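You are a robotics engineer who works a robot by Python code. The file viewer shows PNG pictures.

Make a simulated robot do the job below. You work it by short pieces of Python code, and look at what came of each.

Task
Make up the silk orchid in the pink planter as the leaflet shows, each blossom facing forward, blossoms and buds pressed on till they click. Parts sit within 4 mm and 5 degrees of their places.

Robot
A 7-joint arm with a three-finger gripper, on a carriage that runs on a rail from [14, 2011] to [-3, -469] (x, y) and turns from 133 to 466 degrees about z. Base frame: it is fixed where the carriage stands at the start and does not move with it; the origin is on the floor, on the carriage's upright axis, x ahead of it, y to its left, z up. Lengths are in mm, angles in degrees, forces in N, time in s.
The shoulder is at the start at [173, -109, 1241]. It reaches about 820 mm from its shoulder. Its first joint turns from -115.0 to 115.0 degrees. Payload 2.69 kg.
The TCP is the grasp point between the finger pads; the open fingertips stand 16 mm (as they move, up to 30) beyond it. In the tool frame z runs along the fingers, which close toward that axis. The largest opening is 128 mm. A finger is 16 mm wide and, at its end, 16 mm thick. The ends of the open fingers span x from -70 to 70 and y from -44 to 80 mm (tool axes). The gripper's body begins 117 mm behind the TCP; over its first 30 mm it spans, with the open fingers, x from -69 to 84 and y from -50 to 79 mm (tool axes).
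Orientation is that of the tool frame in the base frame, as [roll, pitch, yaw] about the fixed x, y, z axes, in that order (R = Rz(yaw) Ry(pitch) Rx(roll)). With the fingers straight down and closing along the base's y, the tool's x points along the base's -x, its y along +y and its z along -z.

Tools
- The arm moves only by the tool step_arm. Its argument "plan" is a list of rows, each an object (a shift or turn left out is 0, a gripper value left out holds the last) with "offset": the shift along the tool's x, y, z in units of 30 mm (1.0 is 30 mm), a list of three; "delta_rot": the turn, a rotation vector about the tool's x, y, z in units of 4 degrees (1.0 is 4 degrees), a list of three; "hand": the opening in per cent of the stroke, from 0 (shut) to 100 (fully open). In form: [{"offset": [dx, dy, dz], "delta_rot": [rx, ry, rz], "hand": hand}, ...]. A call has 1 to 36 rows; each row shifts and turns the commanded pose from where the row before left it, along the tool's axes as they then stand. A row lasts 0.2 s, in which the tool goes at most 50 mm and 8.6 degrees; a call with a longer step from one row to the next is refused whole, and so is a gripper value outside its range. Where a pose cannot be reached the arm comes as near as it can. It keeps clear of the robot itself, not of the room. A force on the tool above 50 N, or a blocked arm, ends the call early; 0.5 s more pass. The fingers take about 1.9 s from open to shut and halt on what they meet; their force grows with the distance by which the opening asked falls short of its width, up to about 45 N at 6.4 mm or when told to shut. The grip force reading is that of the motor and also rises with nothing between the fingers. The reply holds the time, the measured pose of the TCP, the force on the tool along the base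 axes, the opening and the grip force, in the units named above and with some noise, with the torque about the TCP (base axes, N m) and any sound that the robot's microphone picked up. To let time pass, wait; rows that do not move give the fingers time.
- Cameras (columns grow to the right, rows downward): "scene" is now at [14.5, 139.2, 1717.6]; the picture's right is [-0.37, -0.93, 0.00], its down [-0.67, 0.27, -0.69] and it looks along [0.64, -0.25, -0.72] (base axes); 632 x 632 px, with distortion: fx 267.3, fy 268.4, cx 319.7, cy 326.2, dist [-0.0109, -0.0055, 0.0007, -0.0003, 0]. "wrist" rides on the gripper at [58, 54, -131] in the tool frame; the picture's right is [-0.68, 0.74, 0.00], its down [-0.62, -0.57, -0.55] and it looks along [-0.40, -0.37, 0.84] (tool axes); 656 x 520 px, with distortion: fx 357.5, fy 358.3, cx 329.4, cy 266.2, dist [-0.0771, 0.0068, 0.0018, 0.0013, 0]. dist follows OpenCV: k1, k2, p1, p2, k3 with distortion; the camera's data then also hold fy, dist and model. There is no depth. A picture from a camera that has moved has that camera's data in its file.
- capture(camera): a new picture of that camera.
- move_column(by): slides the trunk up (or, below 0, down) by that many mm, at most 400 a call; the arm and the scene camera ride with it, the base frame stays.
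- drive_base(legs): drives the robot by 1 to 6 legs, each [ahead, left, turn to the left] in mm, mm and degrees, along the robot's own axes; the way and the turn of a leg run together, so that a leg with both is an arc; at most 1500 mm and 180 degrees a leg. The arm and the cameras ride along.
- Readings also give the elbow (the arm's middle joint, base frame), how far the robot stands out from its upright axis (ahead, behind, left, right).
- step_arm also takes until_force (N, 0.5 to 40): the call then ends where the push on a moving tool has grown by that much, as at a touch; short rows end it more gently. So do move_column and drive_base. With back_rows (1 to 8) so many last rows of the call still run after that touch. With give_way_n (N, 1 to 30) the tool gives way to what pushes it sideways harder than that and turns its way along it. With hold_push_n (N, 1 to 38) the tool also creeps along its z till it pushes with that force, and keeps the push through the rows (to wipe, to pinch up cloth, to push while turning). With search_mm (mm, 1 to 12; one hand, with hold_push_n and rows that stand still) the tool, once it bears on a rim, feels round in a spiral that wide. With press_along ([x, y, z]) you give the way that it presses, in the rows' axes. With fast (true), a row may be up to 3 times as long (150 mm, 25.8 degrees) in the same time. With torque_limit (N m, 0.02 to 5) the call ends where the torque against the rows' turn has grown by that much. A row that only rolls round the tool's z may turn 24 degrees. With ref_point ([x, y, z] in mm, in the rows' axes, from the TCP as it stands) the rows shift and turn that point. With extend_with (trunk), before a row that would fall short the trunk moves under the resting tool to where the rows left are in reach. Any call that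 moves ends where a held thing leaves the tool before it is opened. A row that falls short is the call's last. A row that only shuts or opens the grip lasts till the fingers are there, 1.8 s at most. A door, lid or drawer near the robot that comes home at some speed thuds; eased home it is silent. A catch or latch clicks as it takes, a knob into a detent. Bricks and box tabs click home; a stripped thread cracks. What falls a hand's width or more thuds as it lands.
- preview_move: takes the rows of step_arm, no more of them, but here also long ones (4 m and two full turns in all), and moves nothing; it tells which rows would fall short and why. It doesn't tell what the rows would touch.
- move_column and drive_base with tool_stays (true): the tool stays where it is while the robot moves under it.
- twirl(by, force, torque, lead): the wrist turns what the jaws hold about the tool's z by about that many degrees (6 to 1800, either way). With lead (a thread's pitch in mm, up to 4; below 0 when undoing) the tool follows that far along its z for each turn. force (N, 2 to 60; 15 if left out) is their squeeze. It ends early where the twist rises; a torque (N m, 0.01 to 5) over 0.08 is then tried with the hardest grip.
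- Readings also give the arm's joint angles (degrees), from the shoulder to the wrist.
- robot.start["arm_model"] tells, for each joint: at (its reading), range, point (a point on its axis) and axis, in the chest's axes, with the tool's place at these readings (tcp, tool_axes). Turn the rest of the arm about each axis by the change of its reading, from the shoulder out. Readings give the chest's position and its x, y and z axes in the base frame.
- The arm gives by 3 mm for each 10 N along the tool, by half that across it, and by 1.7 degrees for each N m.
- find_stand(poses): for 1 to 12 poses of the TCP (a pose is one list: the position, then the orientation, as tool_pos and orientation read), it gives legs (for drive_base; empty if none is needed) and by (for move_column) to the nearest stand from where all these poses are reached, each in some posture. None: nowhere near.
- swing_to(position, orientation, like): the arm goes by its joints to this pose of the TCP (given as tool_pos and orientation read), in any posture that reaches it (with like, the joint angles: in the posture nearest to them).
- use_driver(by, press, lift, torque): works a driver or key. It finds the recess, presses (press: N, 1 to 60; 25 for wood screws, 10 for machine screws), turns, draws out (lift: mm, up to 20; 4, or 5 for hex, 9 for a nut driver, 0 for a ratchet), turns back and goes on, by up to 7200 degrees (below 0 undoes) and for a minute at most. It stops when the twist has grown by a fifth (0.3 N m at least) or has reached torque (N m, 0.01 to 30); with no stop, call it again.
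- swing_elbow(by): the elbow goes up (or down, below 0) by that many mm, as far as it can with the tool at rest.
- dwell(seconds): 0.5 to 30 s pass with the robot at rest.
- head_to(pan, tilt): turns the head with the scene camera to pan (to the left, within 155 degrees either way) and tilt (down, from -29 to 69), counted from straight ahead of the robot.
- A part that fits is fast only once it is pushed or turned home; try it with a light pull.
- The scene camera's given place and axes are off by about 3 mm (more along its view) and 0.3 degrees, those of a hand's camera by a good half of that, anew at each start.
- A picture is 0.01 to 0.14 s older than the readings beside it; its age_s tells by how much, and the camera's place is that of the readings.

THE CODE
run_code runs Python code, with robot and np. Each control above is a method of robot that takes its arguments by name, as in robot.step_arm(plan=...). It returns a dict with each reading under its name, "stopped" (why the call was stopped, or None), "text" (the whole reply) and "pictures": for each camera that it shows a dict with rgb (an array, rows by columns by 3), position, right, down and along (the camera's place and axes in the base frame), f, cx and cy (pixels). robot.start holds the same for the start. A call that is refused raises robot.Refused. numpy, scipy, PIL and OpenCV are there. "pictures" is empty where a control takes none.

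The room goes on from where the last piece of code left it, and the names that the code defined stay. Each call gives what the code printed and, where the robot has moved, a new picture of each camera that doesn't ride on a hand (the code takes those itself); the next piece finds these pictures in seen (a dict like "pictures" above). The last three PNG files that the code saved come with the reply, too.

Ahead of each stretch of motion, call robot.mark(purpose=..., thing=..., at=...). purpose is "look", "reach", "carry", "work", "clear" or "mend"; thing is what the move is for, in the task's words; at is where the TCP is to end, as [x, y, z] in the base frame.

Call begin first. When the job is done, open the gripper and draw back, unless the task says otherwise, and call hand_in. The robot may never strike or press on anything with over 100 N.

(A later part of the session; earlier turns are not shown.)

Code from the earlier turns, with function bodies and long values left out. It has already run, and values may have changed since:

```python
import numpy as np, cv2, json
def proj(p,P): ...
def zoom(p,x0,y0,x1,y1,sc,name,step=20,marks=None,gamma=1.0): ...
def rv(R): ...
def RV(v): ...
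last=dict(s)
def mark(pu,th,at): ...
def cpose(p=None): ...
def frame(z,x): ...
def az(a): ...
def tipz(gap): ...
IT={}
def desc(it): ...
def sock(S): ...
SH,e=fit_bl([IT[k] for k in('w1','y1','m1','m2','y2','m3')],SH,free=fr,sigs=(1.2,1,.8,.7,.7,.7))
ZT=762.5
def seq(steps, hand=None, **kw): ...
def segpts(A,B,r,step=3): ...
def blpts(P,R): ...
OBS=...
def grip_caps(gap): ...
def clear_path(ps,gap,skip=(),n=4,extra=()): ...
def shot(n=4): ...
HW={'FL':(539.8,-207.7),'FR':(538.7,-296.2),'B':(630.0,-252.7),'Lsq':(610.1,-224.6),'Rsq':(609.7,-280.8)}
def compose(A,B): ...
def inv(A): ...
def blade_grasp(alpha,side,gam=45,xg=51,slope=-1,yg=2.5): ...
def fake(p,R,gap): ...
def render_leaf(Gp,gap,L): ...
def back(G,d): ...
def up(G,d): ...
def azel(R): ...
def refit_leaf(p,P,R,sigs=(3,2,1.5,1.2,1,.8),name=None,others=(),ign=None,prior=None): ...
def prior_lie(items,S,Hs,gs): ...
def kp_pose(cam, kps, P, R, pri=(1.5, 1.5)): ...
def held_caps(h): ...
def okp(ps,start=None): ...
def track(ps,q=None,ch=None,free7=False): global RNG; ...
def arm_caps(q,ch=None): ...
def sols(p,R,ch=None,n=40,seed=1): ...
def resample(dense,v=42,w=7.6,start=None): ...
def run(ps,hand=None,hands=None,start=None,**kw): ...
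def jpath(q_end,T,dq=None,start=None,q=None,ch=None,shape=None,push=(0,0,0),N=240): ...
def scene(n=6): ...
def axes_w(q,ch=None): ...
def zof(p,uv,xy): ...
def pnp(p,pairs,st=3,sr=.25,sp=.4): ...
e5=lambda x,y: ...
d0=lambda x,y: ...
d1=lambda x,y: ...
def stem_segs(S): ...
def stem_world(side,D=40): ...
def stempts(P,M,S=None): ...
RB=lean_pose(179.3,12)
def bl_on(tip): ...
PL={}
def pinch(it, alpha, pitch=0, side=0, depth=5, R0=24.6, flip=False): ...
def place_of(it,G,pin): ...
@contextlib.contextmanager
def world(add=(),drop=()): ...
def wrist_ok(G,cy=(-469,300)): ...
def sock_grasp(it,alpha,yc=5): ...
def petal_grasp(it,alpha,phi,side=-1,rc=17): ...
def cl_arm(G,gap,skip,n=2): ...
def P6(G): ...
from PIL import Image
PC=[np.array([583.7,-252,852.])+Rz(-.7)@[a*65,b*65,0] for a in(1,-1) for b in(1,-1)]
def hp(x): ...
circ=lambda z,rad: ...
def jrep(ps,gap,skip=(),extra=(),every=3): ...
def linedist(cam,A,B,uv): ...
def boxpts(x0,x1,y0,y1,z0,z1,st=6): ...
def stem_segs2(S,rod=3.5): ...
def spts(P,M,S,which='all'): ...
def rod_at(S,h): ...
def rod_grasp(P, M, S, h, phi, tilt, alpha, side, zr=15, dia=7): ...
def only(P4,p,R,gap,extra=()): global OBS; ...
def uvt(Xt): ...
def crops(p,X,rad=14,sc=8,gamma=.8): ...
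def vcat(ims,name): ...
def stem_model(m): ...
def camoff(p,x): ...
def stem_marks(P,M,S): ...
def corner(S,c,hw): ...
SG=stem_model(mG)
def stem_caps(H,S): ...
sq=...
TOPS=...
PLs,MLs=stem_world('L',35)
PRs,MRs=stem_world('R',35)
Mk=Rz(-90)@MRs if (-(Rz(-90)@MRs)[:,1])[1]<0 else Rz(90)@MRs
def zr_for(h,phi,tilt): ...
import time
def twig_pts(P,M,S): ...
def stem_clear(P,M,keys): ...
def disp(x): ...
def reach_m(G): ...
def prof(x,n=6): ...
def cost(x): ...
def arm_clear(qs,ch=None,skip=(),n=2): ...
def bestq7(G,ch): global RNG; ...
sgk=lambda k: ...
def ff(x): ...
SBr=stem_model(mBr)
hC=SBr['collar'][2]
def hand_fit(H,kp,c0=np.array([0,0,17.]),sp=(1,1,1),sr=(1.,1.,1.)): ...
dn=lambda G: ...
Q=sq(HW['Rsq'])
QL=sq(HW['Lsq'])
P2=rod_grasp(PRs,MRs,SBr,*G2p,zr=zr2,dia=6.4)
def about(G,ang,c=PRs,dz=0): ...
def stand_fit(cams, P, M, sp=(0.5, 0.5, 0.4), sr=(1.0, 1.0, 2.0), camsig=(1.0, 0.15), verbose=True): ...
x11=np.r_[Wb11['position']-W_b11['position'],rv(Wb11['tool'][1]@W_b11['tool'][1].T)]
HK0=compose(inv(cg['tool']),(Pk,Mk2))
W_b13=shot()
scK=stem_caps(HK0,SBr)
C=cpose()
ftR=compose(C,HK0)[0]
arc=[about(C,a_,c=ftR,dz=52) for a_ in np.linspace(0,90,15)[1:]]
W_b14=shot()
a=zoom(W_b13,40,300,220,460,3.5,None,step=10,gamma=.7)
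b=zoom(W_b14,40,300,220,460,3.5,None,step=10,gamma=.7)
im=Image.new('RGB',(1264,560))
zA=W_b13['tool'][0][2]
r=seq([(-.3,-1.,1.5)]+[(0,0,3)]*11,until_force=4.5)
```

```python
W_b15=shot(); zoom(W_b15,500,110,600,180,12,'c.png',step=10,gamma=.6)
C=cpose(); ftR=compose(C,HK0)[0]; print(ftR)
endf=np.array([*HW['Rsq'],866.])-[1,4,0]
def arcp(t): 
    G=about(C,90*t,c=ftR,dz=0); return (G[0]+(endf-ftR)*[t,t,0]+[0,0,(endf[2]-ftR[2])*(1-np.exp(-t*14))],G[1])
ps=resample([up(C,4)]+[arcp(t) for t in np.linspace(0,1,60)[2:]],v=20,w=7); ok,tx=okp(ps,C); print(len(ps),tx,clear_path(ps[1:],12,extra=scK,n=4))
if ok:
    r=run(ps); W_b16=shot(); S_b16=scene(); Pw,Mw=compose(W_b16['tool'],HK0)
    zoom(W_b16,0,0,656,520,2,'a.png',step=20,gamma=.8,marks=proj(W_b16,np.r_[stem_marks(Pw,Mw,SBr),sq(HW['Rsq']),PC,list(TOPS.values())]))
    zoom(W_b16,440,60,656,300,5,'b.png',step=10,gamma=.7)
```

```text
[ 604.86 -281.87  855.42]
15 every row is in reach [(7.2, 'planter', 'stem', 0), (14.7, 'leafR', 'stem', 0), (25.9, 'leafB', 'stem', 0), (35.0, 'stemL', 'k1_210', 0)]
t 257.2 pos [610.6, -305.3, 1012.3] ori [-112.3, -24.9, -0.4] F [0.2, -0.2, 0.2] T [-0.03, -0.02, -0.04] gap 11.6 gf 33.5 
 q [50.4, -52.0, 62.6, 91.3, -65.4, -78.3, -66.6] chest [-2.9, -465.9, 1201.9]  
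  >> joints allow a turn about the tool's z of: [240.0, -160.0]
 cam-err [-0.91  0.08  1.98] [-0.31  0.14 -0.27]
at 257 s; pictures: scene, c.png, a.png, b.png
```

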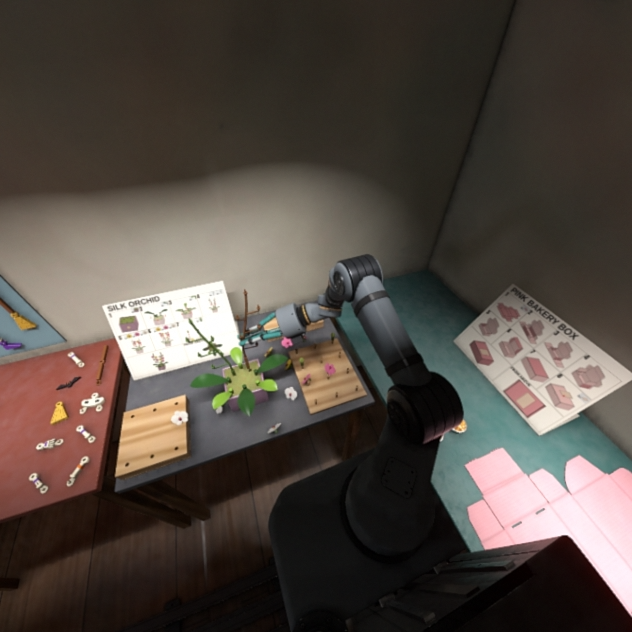

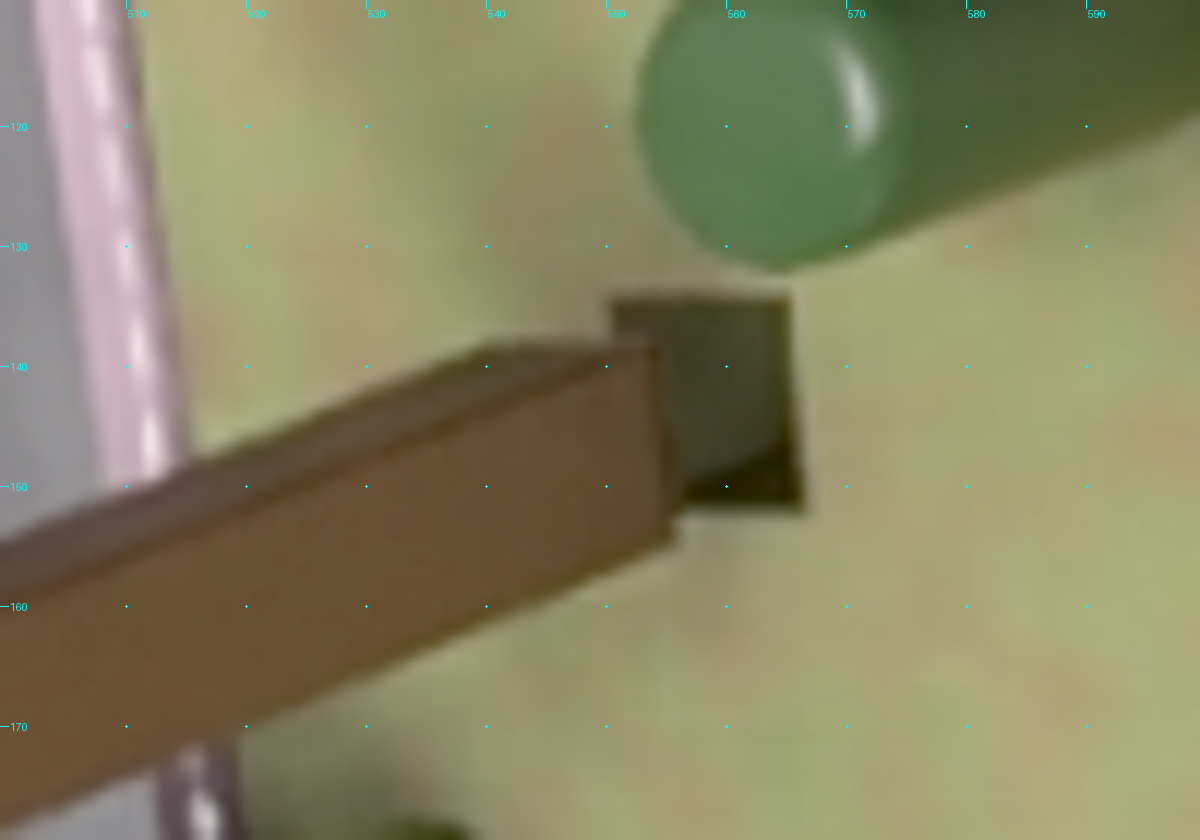

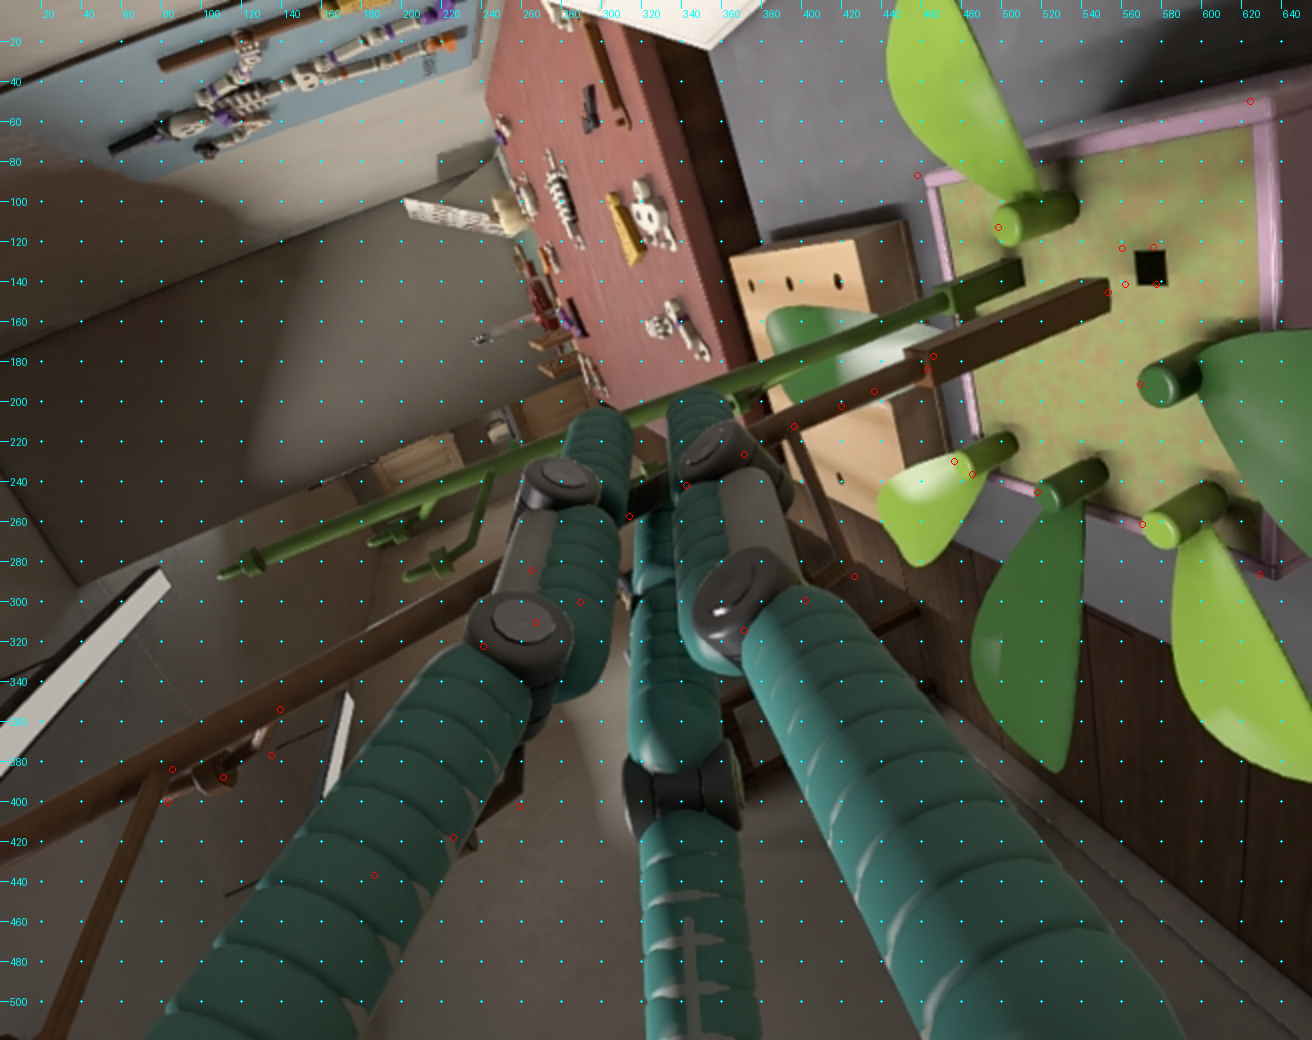

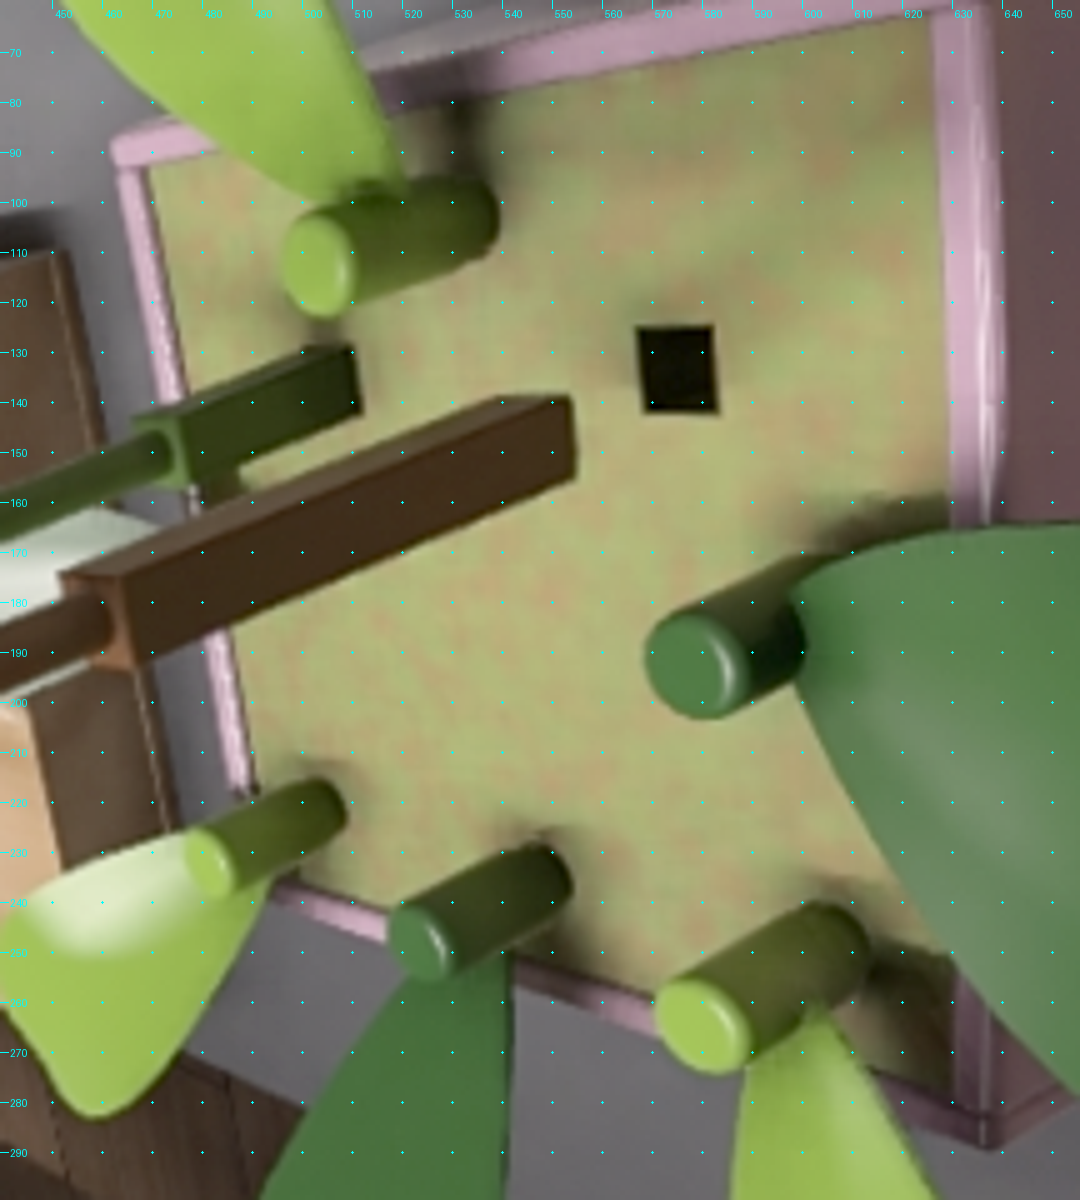

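```python
kp=[((4.75,-4.75,hC),(463.5,174.7),.5),((4.75,4.75,hC),(467,192.5),.5),((-4.75,-4.75,hC),(451.3,174.5),.5),((4.75,-4.75,2.5),(553.7,138.5),.6),((4.75,4.75,2.5),(555.3,155),.6),((-4.75,-4.75,2.5),(539.5,138.5),.8),(SBr['c4'],(106.5,386.5),.8),(SBr['j5'],(80,382),1.5),(SBr['e1'],(424,281.5),2.5)]
HK=hand_fit(HK0,kp,c0=np.array([0,0,10.]),sp=(1.2,1.2,1.2),sr=(.6,.6,.6))
Wb15=pnp(camoff(W_b15,x11),[(Q[1],(550,134)),(Q[2],(565.3,133.8)),(Q[3],(566.7,152.2)),(TOPS['R'],(563,119))],st=1.5,sr=.1); print('pattern foot',compose(Wb15['tool'],HK)[0],rv(Mk@compose(Wb15['tool'],HK)[1].T))
pairs=[(Q[0],(566.5,124.7)),(Q[1],(582.2,124.4)),(Q[2],(583.6,142.2)),(Q[3],(568.2,142)),(QL[1],(510.2,128.6)),(QL[2],(512.3,142.2)),(TOPS['B'],(502.8,112.5)),(TOPS['R'],(578,192.3)),(TOPS['FR'],(580,264.7)),(TOPS['F'],(523,248)),(TOPS['FL'],(481,231.8)),(PC[0]+[-.5,-.5,0],(462,87.5))]
Wb16=pnp(W_b16,pairs,st=4,sr=.35,sp=.6); Pw,Mw=compose(Wb16['tool'],HK); print('foot',Pw,'rot to target',rv(MRs@Mw.T))
```

```text
hand fit [ 1.71 -1.12  0.29  0.13 -0.29  0.06] [ 0.1  0.4  0.1  0.4  1.  -0.4 -0.4 -0.5 -0.2 -0.1 -0.1 -0.1  0.  -0.1 -0.4 -0.1 -2.2  4.9]
pnp [-0.89  0.62 -0.72 -0.02  0.02 -0.01] res px [-0.3 -0.2 -0.  -0.3  0.2  0.   0.1  1.7] sd [1.18 0.58 1.26]
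pattern foot [ 609.83 -281.    855.81] [-0.36  1.14 -0.73]
pnp [ 0.64  4.55 -0.29 -0.08  0.27 -0.19] res px [ 0.  -0.5  0.4 -1.   0.6 -0.1  0.1  0.1  0.  -1.1  0.2  0.3  0.4  1.  -1.   0.8 -2.1 -0.3  0.1 -0.2 -0.3  0.5 -0.2  0.5] sd [1.37 0.9  1.28]
foot [ 608.41 -280.12  869.19] rot to target [-0.9  -0.54 -0.4 ]
at 257 s; pictures: none, as the robot has not moved
```

```python
w_=np.array([-.8,-.4,-.3]); sh=np.cross(np.radians(w_),Wb16['tool'][0]-Pw)+[1.5,-.2,0]
x16=np.r_[Wb16['position']-W_b16['position'],rv(Wb16['tool'][1]@W_b16['tool'][1].T)]
seq([{'d':sh+[0,0,-5],'r':w_},(0,0,-6),(0,0,-4)],until_force=3)
W_b17=shot(); zoom(W_b17,500,110,600,180,12,'c.png',step=10,gamma=.6); print(compose(camoff(W_b17,x16)['tool'],HK)[0])
```

```text
t 258.2 pos [610.9, -304.0, 997.8] ori [-113.0, -25.4, -0.2] F [-0.7, -0.2, -0.4] T [-0.01, -0.01, -0.01] gap 11.6 gf 33.9 
 q [50.2, -52.0, 64.6, 90.7, -64.9, -77.6, -68.9] chest [-3.0, -466.0, 1201.9]  
  >> joints allow a turn about the tool's z of: [250.0, -160.0]
[ 609.19 -279.35  852.47]
at 258 s; pictures: scene, c.png
```

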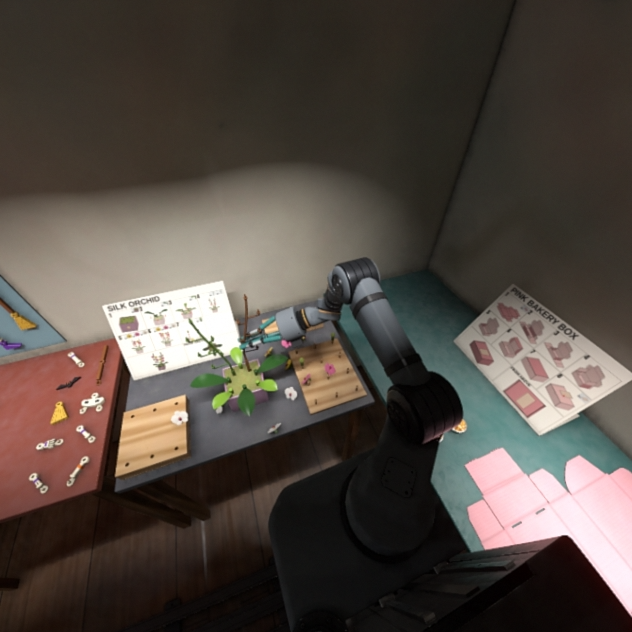

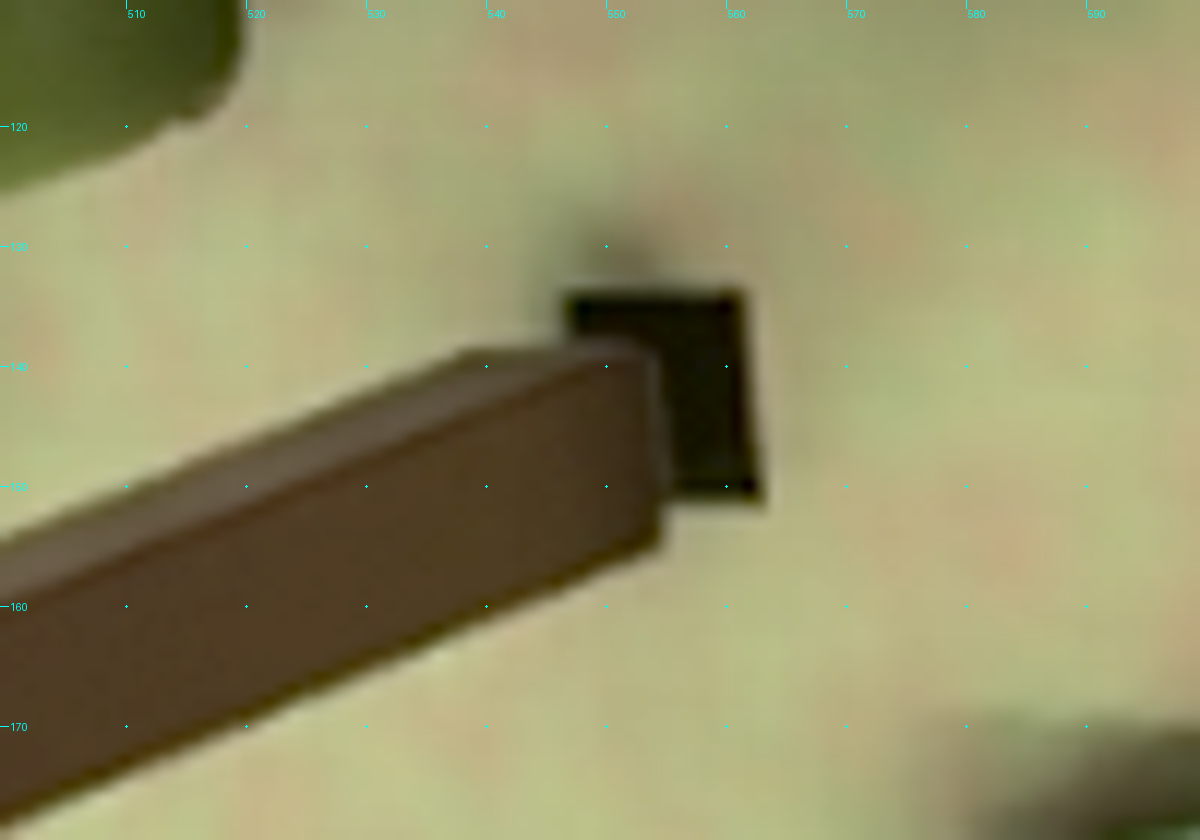

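```python
z0=cpose()[0][2]
seq([(1.,-.5,-.3),(0,0,-1),(0,0,-1.2),(0,0,-1.5),(0,0,-2.5)]+[(0,0,-4)]*6+[(0,0,-2)]*7,until_force=5)
print('went',z0-cpose()[0][2])
W_b18=shot(); zoom(W_b18,400,100,600,260,6,'b.png',step=10,gamma=.6)
```

```text
t 259.7 pos [611.5, -305.5, 996.9] ori [-113.0, -25.3, -0.1] F [-0.2, 0.6, -1.4] T [-0.02, 0.01, -0.03] gap 11.6 gf 34.2 
 q [50.0, -51.7, 64.7, 90.4, -65.2, -77.5, -68.6] chest [-3.1, -466.0, 1201.8] STOP stopped in row 5: the force on the tool changed by as much as was asked; the commanded pose now lies on the row's line, as far along as the tool got
  >> joints allow a turn about the tool's z of: [250.0, -160.0]
  >> stopped in row 5: the force on the tool changed by as much as was asked; the commanded pose now lies on the row's line, as far along as the tool got
went -0.1429563529313782
at 260 s; pictures: scene, b.png
```

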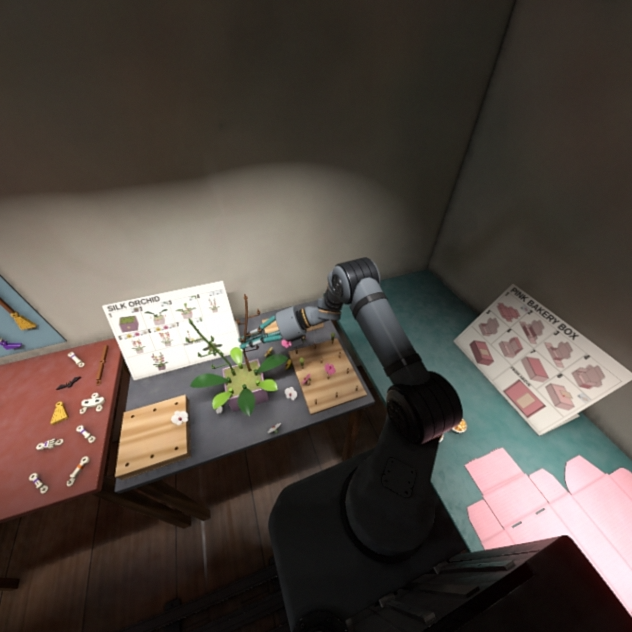

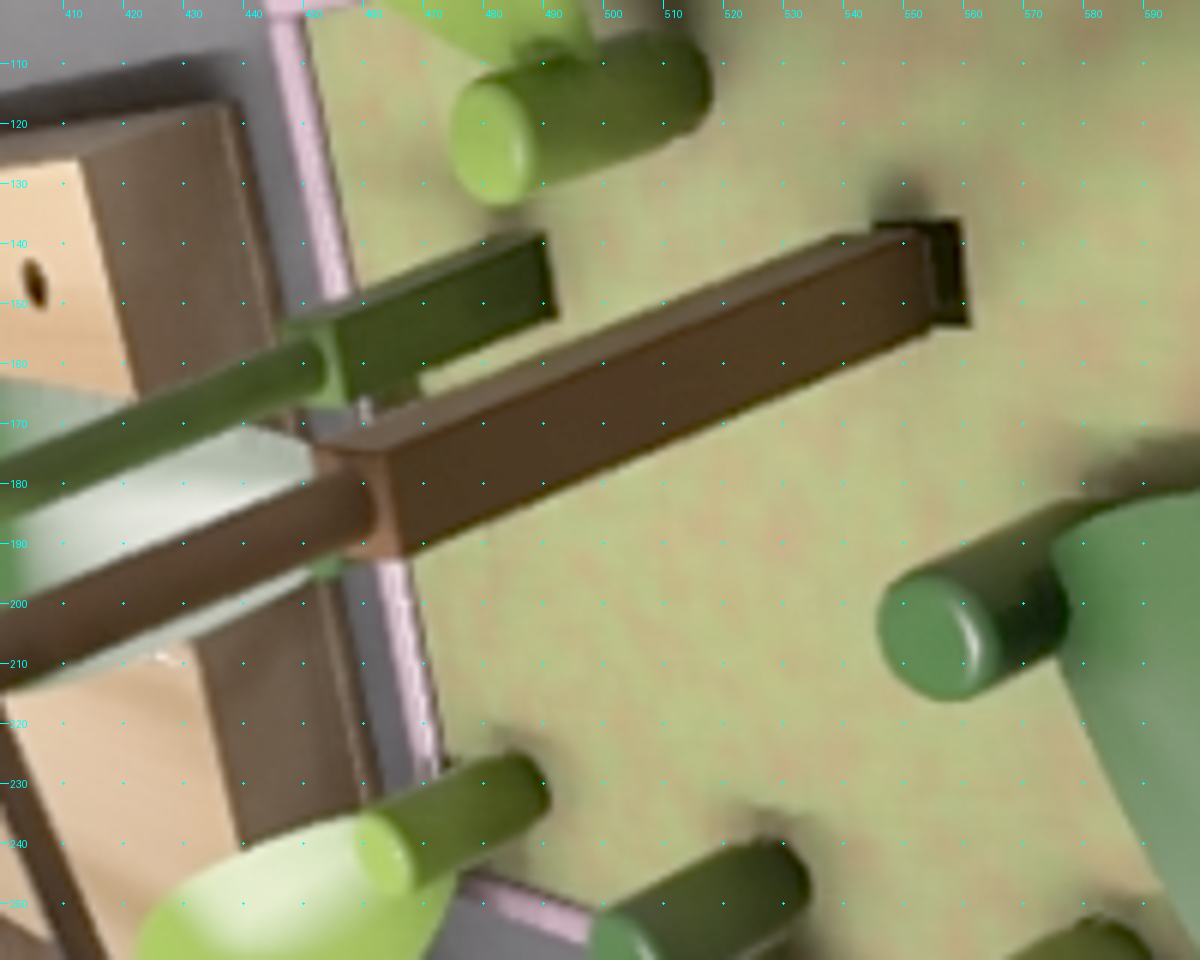

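```python
seq([(0,-1.9,.3),(0,0,-1),(0,0,-1.2),(0,0,-1.5),(0,0,-2.5)]+[(0,0,-4)]*6+[(0,0,-2)]*6,until_force=5)
print('went',z0-cpose()[0][2])
W_b18=shot(); zoom(W_b18,400,100,600,260,6,'b.png',step=10,gamma=.6)
```

```text
t 263.5 pos [611.6, -306.5, 961.9] ori [-112.9, -25.3, -0.6] F [-1.1, 1.4, 0.4] T [0.16, 0.22, 0.06] gap 11.6 gf 34.2 
 q [49.2, -50.4, 70.8, 87.4, -63.7, -78.0, -72.0] chest [-3.3, -465.8, 1201.8] STOP stopped in row 16: the force on the tool changed by as much as was asked; the commanded pose now lies on the row's line, as far along as the tool got
  >> joints allow a turn about the tool's z of: [250.0, -150.0]
  >> stopped in row 16: the force on the tool changed by as much as was asked; the commanded pose now lies on the row's line, as far along as the tool got
went 34.92087203281619
at 263 s; pictures: scene, b.png
```

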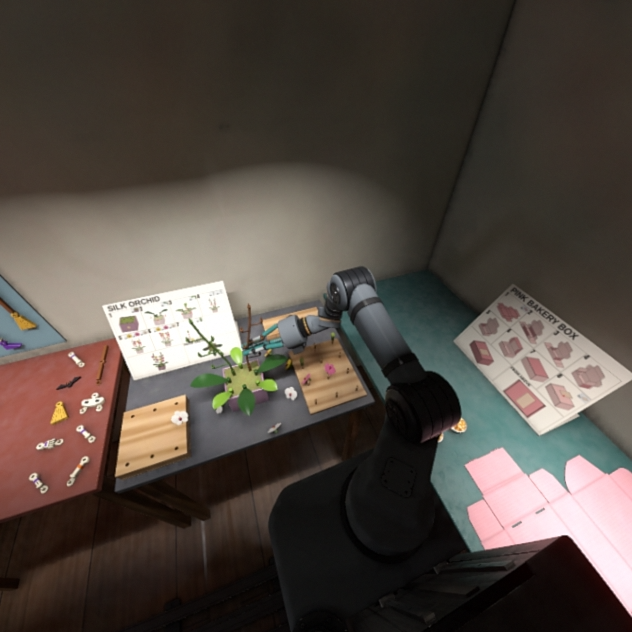

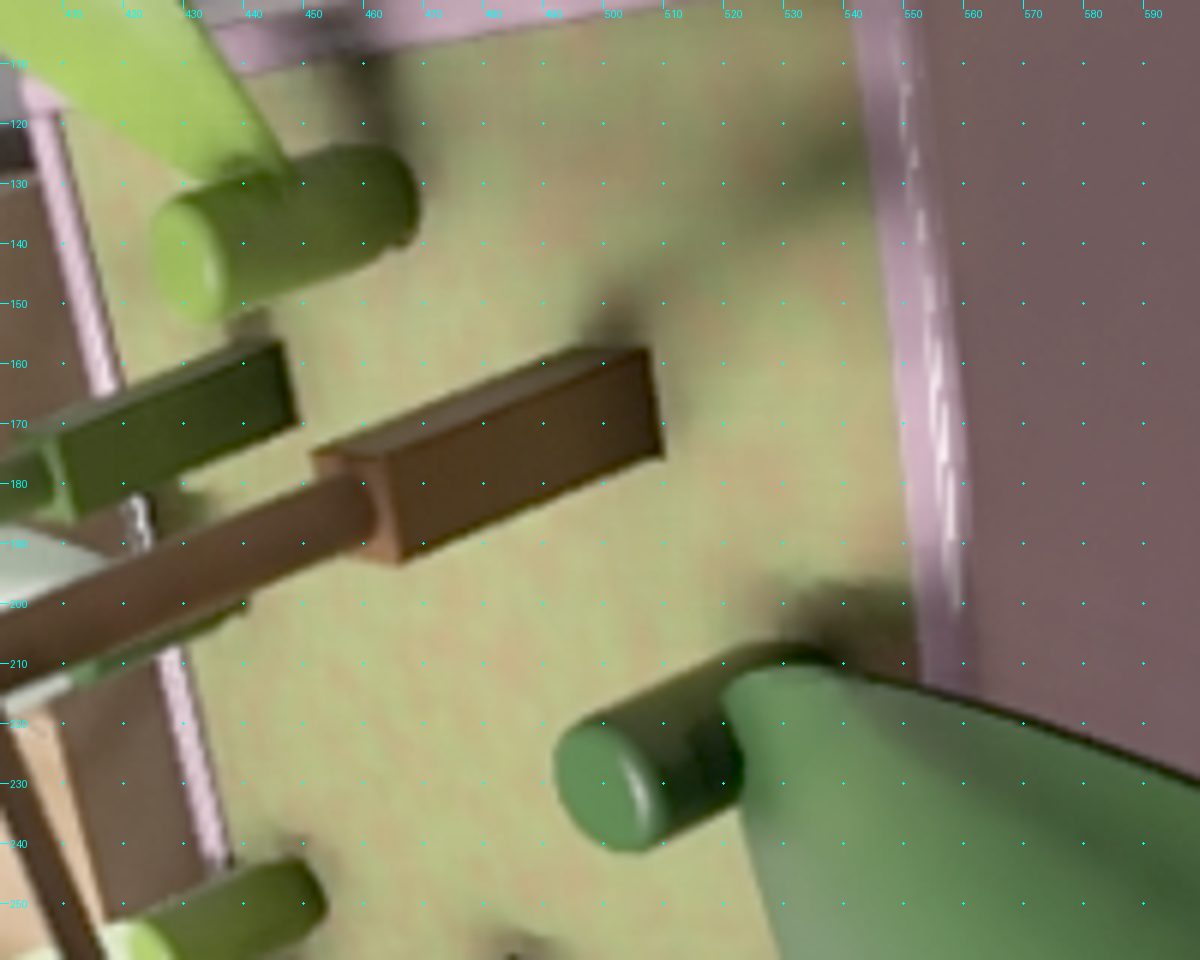

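```python
print(SH); print(RB)
for k,v in IT.items(): print(k,desc(v) if False else (v['P'].round(1),v['R'].round(2).tolist()))
```

```text
{'lx': np.float64(12.859019326267044), 'ly': np.float64(0.5965823896548691), 'lz': 0, 'la': np.float64(12.903834237236518), 'lb': np.float64(14.741432698907815), 'lrot': 0, 'lsw': np.float64(-7.499556708526657), 'ty': np.float64(13.736098828015894), 'tz': np.float64(-0.42009705337238124), 'ta': np.float64(9.55006921874171), 'tb': np.float64(10.189625758030637), 'sx': np.float64(9.391877383168298), 'sy': np.float64(-14.114537990539427), 'sz': np.float64(0.6154104411157871), 'sa': np.float64(7.651545956526092), 'sb': np.float64(9.706315965598804), 'srot': np.float64(41.420856715248945), 'py': np.float64(-5.224275334719987), 'pz': np.float64(2.3383098122148156), 'pa': np.float64(5.419940163224047), 'pb': np.float64(6.682945245738091), 'pc': np.float64(3.618229976824555), 'cy': 0, 'cz': np.float64(1.450945010622333), 'cr': np.float64(2.7543886745550545), 'cc': 3.5, 'kz': np.float64(-12.964055068706882), 'k0': -12, 'k1': 10, 'kr': np.float64(6.372543207477237), 'kt': np.float64(12.049262850376628), 'ky': np.float64(-1.509780287613999), 'kl': np.float64(24.292268001170772)}
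[[-0.01  0.21 -0.98]
 [-1.   -0.    0.01]
 [ 0.    0.98  0.21]]
w1 (array([ 507.4, -399.4,  783.4]), [[-0.71, 0.5, -0.49], [-0.68, -0.34, 0.64], [0.16, 0.79, 0.59]])
y1 (array([ 633.5, -423.4,  780.9]), [[-0.9, -0.1, 0.42], [0.39, -0.6, 0.7], [0.19, 0.8, 0.58]])
m1 (array([ 538.7, -469.2,  795.2]), [[-0.74, -0.26, 0.62], [0.64, -0.56, 0.53], [0.21, 0.78, 0.58]])
m2 (array([ 549.2, -568.8,  791.9]), [[0.21, -0.91, -0.36], [0.8, 0.37, -0.48], [0.57, -0.18, 0.8]])
y2 (array([ 721.8, -363. ,  782. ]), [[-0.61, -0.55, 0.57], [0.77, -0.26, 0.58], [-0.17, 0.79, 0.58]])
m3 (array([ 750.9, -527.6,  778.9]), [[0.78, -0.27, 0.56], [0.6, 0.54, -0.59], [-0.14, 0.8, 0.59]])
m4 (array([ 748.4, -452.5,  783.7]), [[0.05, 0.56, -0.83], [-0.98, 0.19, 0.07], [0.2, 0.81, 0.56]])
w4 (array([527.1, -30.5, 823.4]), [[0.11, 0.57, -0.81], [-0.98, 0.19, 0.01], [0.16, 0.8, 0.58]])
w2 (array([ 549.4, -142.5,  782.8]), [[-0.91, 0.1, -0.4], [-0.37, -0.6, 0.71], [-0.17, 0.79, 0.58]])
w3 (array([ 402.9, -310.7,  780.8]), [[-0.24, -0.6, 0.76], [0.96, -0.04, 0.27], [-0.13, 0.8, 0.59]])
at 263 s; pictures: none, as the robot has not moved
```

```python
def leaned(P,M,out=.8,fwd=.6):
    c0=P+M@np.array([0,0,17.]); Rr=RV(np.cross([0,0,1.],M[:,0]*out+M[:,1]*fwd)); return c0+Rr@(P-c0),Rr@M
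ST={'L':(*leaned(PLs,MLs),SG),'R':(*leaned(PRs,MRs),SBr)}
def pin(nm): P,M,S=ST[nm[0]]; return P+M@S['t'+nm[1]] if nm[1]!='t' else P+M@S['tip']
ORDER=['L1','R1','L2','R2','L3','R3','L4','R4','L5','R5']; COL=dict(L1='w',L2='m',L3='w',L4='y',L5='m',R1='m',R2='y',R3='m',R4='w',R5='w')
def update_plant():
    for s_ in'LR': OBS['stem'+s_]=spts(*ST[s_])
    for k in ORDER: PL[k]=blpts(*bl_on(pin(k)))
update_plant(); print({k:pin(k).round(1).tolist() for k in ORDER})
# fast clearance
def caps_arr(gap,extra=()):
    C_=list(grip_caps(gap))+list(extra); return [c[0] for c in C_],np.array([c[1] for c in C_]),np.array([c[2] for c in C_]),np.array([c[3] for c in C_])
class Cloud:
    def __init__(s,keys,src=None):
        D=[(k,(OBS if k in OBS else PL)[k]) for k in keys]; s.P=np.concatenate([d[1] for d in D]); s.k=np.concatenate([[d[0]]*len(d[1]) for d in D])
    def __call__(s,G,gap,table=True,extra=()):
        p,R=G; X=(s.P[:,:3]-p)@R; m=(np.hypot(X[:,0],X[:,1])<150)&(X[:,2]<70)&(X[:,2]>-370); nm,A,B,r=caps_arr(gap,extra); best=(60.,'','')
        if m.any():
            X=X[m]; d=B-A; t=np.clip(((X[:,None]-A)*d).sum(2)/((d*d).sum(1)+1e-9),0,1); c=np.linalg.norm(X[:,None]-A-t[...,None]*d,axis=2)-r-s.P[m,3][:,None]
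            i,j=np.unravel_index(c.argmin(),c.shape); best=min(best,(round(float(c[i,j]),1),str(s.k[m][i]),nm[j]))
        if table:
            E=np.r_[A,B]@R.T+p; rr_=np.r_[r,r]; z=np.where(E[:,0]>378-rr_*.7,E[:,2]-rr_-ZT,99); j=z.argmin(); best=min(best,(round(float(z[j]),1),'table',nm[j%len(nm)]))
        return best
OBS['pegboard']=boxpts(410,698,-661,-442,762.5,775,3); OBS['leafboard']=boxpts(411,623,-44,160,762.5,802.5,4)
def wrist_rad(G): w=G[0]-280*G[1][:,2]; return np.hypot(w[0]+2,w[1]-np.clip(w[1],-464,400))
t0=time.time(); CAND={}
for k,it in IT.items():
    cl_=Cloud([o for o in OBS if o!=k and o not in('wall','teal')]); own=OBS[k][-12:]; out=[]
    for flip in(False,True):
        for pitch in(-30,-20,-10,0,8,16,30):
            for side in(-12,0,12):
                for alpha in(90,210,330):
                    G=pinch(it,alpha,pitch,side,depth=4,flip=flip)
                    if wrist_rad(G)>728: continue
                    c=cl_(G,66)
                    if c[0]<1.5: continue
                    c=min(c,cl_(back(G,30),66),cl_(back(G,60),66),cl_(G,58))
                    if c[0]>=1.5: out.append((flip,pitch,side,alpha,c))
    CAND[k]=out; print(k,len(out),sorted({(o[0],o[1],o[2]) for o in out}))
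print(time.time()-t0)
```

```text
{'L1': [591.6, -174.9, 957.7], 'R1': [589.7, -328.0, 958.6], 'L2': [590.5, -218.1, 1008.2], 'R2': [589.7, -286.7, 1008.9], 'L3': [591.0, -157.2, 1030.9], 'R3': [588.8, -346.8, 1031.3], 'L4': [589.8, -211.9, 1083.9], 'R4': [588.9, -293.5, 1084.4], 'L5': [590.4, -149.5, 1103.6], 'R5': [587.9, -355.7, 1103.5]}
w1 12 [(False, -30, -12), (False, -20, -12), (False, -10, -12), (False, 0, -12)]
y1 0 []
m1 52 [(False, -30, -12), (False, -30, 0), (False, -30, 12), (False, -20, -12), (False, -20, 0), (False, -20, 12), (False, -10, 0), (False, -10, 12), (False, 0, 12), (False, 8, 12), (False, 16, 12), (True, 0, -12), (True, 0, 0), (True, 0, 12), (True, 8, -12), (True, 8, 0), (True, 8, 12), (True, 16, 0)]
m2 0 []
y2 26 [(False, -30, 0), (False, -30, 12), (False, -20, 0), (False, -20, 12), (False, -10, 0), (False, 0, -12), (True, 0, -12), (True, 0, 0), (True, 8, -12)]
m3 0 []
m4 0 []
w4 78 [(False, -30, 0), (False, -30, 12), (False, -20, -12), (False, -20, 0), (False, -20, 12), (False, -10, -12), (False, -10, 0), (False, -10, 12), (False, 0, -12), (False, 0, 0), (False, 0, 12), (False, 8, -12), (False, 8, 0), (False, 8, 12), (True, 0, -12), (True, 0, 0), (True, 0, 12), (True, 8, -12), (True, 8, 0), (True, 8, 12), (True, 16, -12), (True, 16, 0), (True, 16, 12), (True, 30, -12), (True, 30, 0), (True, 30, 12)]
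w2 0 []
w3 24 [(False, -30, 0), (False, -20, 0), (False, -10, 0), (True, -30, 0), (True, -20, 0), (True, -10, 0), (True, 0, 0), (True, 8, 0)]
22.64432120323181
at 263 s; pictures: none, as the robot has not moved
```

```python
A_,B_,a_=sock(SH); SOCKP=np.r_[segpts(A_+3*a_,B_-3*a_,6.4),[[0,-5,2.3,5],[0,0,2,3]]]
class Own(Cloud):
    def __init__(s): s.P=SOCKP; s.k=np.array(['own']*len(SOCKP))
own=Own(); I_=dict(P=np.zeros(3),R=np.eye(3))
def petal(phi,psi,side,alpha,rc):
    # in the blossom's frame; side -1: the single finger is behind the petal
    e=lambda a:np.array([np.sin(np.radians(a)),np.cos(np.radians(a)),0]); b=e(phi+psi); n=np.array([0,0,1.])*side
    R=frame(-b,n)@frame([0,0,1],az(alpha)).T
    return e(phi)*rc+b*tipz(9)-n*3.1,R
PET=[]
for phi in(-90,-70,-55,-40,-25,0,25,40,55,70,90):
    for psi in(-25,0,25):
        for side in(-1,1):
            for rc in(13,15,17,19):
                G=petal(phi,psi,side,90,rc); c=min(own(G,9,table=False),own(G,21,table=False),own(back(G,10),21,table=False))
                tips=[(G[0]+G[1]@(az(a)*12.3+[0,0,tipz(9)]))[:2] for a in(90,210,330)]
                if c[0]>=1 and max(np.linalg.norm(t_) for t_ in tips)<23: PET.append((phi,psi,side,rc,c[0])); break
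print(PET)
t0=time.time(); CANDP={}
for k,it in IT.items():
    cl_=Cloud([o for o in OBS if o!=k and o not in('wall','teal')]); out=[]
    for phi,psi,side,rc,_ in PET:
        for alpha in(90,210,330):
            G=compose((it['P'],it['R']),petal(phi,psi,side,alpha,rc))
            if wrist_rad(G)>728 or G[1][2,2]>-.1: continue
            c=cl_(G,21)
            if c[0]<1.5: continue
            c=min(c,cl_(back(G,30),21),cl_(back(G,60),21)); 
            if c[0]>=1.5: out.append((phi,psi,side,rc,alpha,c))
    CANDP[k]=out; print(k,len(out),sorted({(o[0],o[1],o[2]) for o in out}))
print(time.time()-t0)
```

```text
[(-90, 0, -1, 17, 2.0), (-90, 0, 1, 15, 1.0), (-70, 0, -1, 17, 1.3), (-70, 0, 1, 19, 2.6), (-55, 0, -1, 19, 1.4), (-55, 0, 1, 19, 1.2), (0, 0, 1, 19, 1.5), (55, 0, -1, 19, 1.4), (55, 0, 1, 19, 1.2), (70, 0, -1, 17, 1.3), (70, 0, 1, 19, 2.6), (90, 0, -1, 17, 2.0), (90, 0, 1, 15, 1.0)]
w1 9 [(0, 0, 1), (55, 0, -1), (55, 0, 1)]
y1 4 [(55, 0, -1), (55, 0, 1)]
m1 3 [(55, 0, 1)]
m2 0 []
y2 0 []
m3 2 [(-55, 0, -1)]
m4 0 []
w4 5 [(-55, 0, -1), (0, 0, 1)]
w2 0 []
w3 17 [(-70, 0, -1), (-55, 0, -1), (-55, 0, 1), (0, 0, 1), (55, 0, -1), (70, 0, -1)]
4.3572776317596436
at 263 s; pictures: none, as the robot has not moved
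```

```python
import inspect
s=scene()
from PIL import Image
Image.fromarray(np.clip(s['rgb'],0,255).astype(np.uint8)).resize((1264,1264),Image.LANCZOS).save('scene_now.png')
p=shot()
Image.fromarray(np.clip(p['rgb'],0,255).astype(np.uint8)).resize((1312,1040),Image.LANCZOS).save('wrist_now.png')
print(SH)
for k in IT: print(k,{a:(np.round(b,1).tolist() if isinstance(b,np.ndarray) and b.size<10 else type(b)) for a,b in IT[k].items()})
```

```text
{'lx': np.float64(12.859019326267044), 'ly': np.float64(0.5965823896548691), 'lz': 0, 'la': np.float64(12.903834237236518), 'lb': np.float64(14.741432698907815), 'lrot': 0, 'lsw': np.float64(-7.499556708526657), 'ty': np.float64(13.736098828015894), 'tz': np.float64(-0.42009705337238124), 'ta': np.float64(9.55006921874171), 'tb': np.float64(10.189625758030637), 'sx': np.float64(9.391877383168298), 'sy': np.float64(-14.114537990539427), 'sz': np.float64(0.6154104411157871), 'sa': np.float64(7.651545956526092), 'sb': np.float64(9.706315965598804), 'srot': np.float64(41.420856715248945), 'py': np.float64(-5.224275334719987), 'pz': np.float64(2.3383098122148156), 'pa': np.float64(5.419940163224047), 'pb': np.float64(6.682945245738091), 'pc': np.float64(3.618229976824555), 'cy': 0, 'cz': np.float64(1.450945010622333), 'cr': np.float64(2.7543886745550545), 'cc': 3.5, 'kz': np.float64(-12.964055068706882), 'k0': -12, 'k1': 10, 'kr': np.float64(6.372543207477237), 'kt': np.float64(12.049262850376628), 'ky': np.float64(-1.509780287613999), 'kl': np.float64(24.292268001170772)}
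w1 {'views': <class 'list'>, 'P': [507.4, -399.4, 783.4], 'R': [[-0.7, 0.5, -0.5], [-0.7, -0.3, 0.6], [0.2, 0.8, 0.6]]}
y1 {'views': <class 'list'>, 'P': [633.5, -423.4, 780.9], 'R': [[-0.9, -0.1, 0.4], [0.4, -0.6, 0.7], [0.2, 0.8, 0.6]]}
m1 {'views': <class 'list'>, 'P': [538.7, -469.2, 795.2], 'R': [[-0.7, -0.3, 0.6], [0.6, -0.6, 0.5], [0.2, 0.8, 0.6]]}
m2 {'views': <class 'list'>, 'P': [549.2, -568.8, 791.9], 'R': [[0.2, -0.9, -0.4], [0.8, 0.4, -0.5], [0.6, -0.2, 0.8]]}
y2 {'views': <class 'list'>, 'P': [721.8, -363.0, 782.0], 'R': [[-0.6, -0.5, 0.6], [0.8, -0.3, 0.6], [-0.2, 0.8, 0.6]]}
m3 {'views': <class 'list'>, 'P': [750.9, -527.6, 778.9], 'R': [[0.8, -0.3, 0.6], [0.6, 0.5, -0.6], [-0.1, 0.8, 0.6]]}
m4 {'views': <class 'list'>, 'P': [748.4, -452.5, 783.7], 'R': [[0.1, 0.6, -0.8], [-1.0, 0.2, 0.1], [0.2, 0.8, 0.6]]}
w4 {'views': <class 'list'>, 'P': [527.1, -30.5, 823.4], 'R': [[0.1, 0.6, -0.8], [-1.0, 0.2, 0.0], [0.2, 0.8, 0.6]]}
w2 {'views': <class 'list'>, 'P': [549.4, -142.5, 782.8], 'R': [[-0.9, 0.1, -0.4], [-0.4, -0.6, 0.7], [-0.2, 0.8, 0.6]]}
w3 {'views': <class 'list'>, 'P': [402.9, -310.7, 780.8], 'R': [[-0.2, -0.6, 0.8], [1.0, -0.0, 0.3], [-0.1, 0.8, 0.6]]}
at 263 s; pictures: scene_now.png, wrist_now.png
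```

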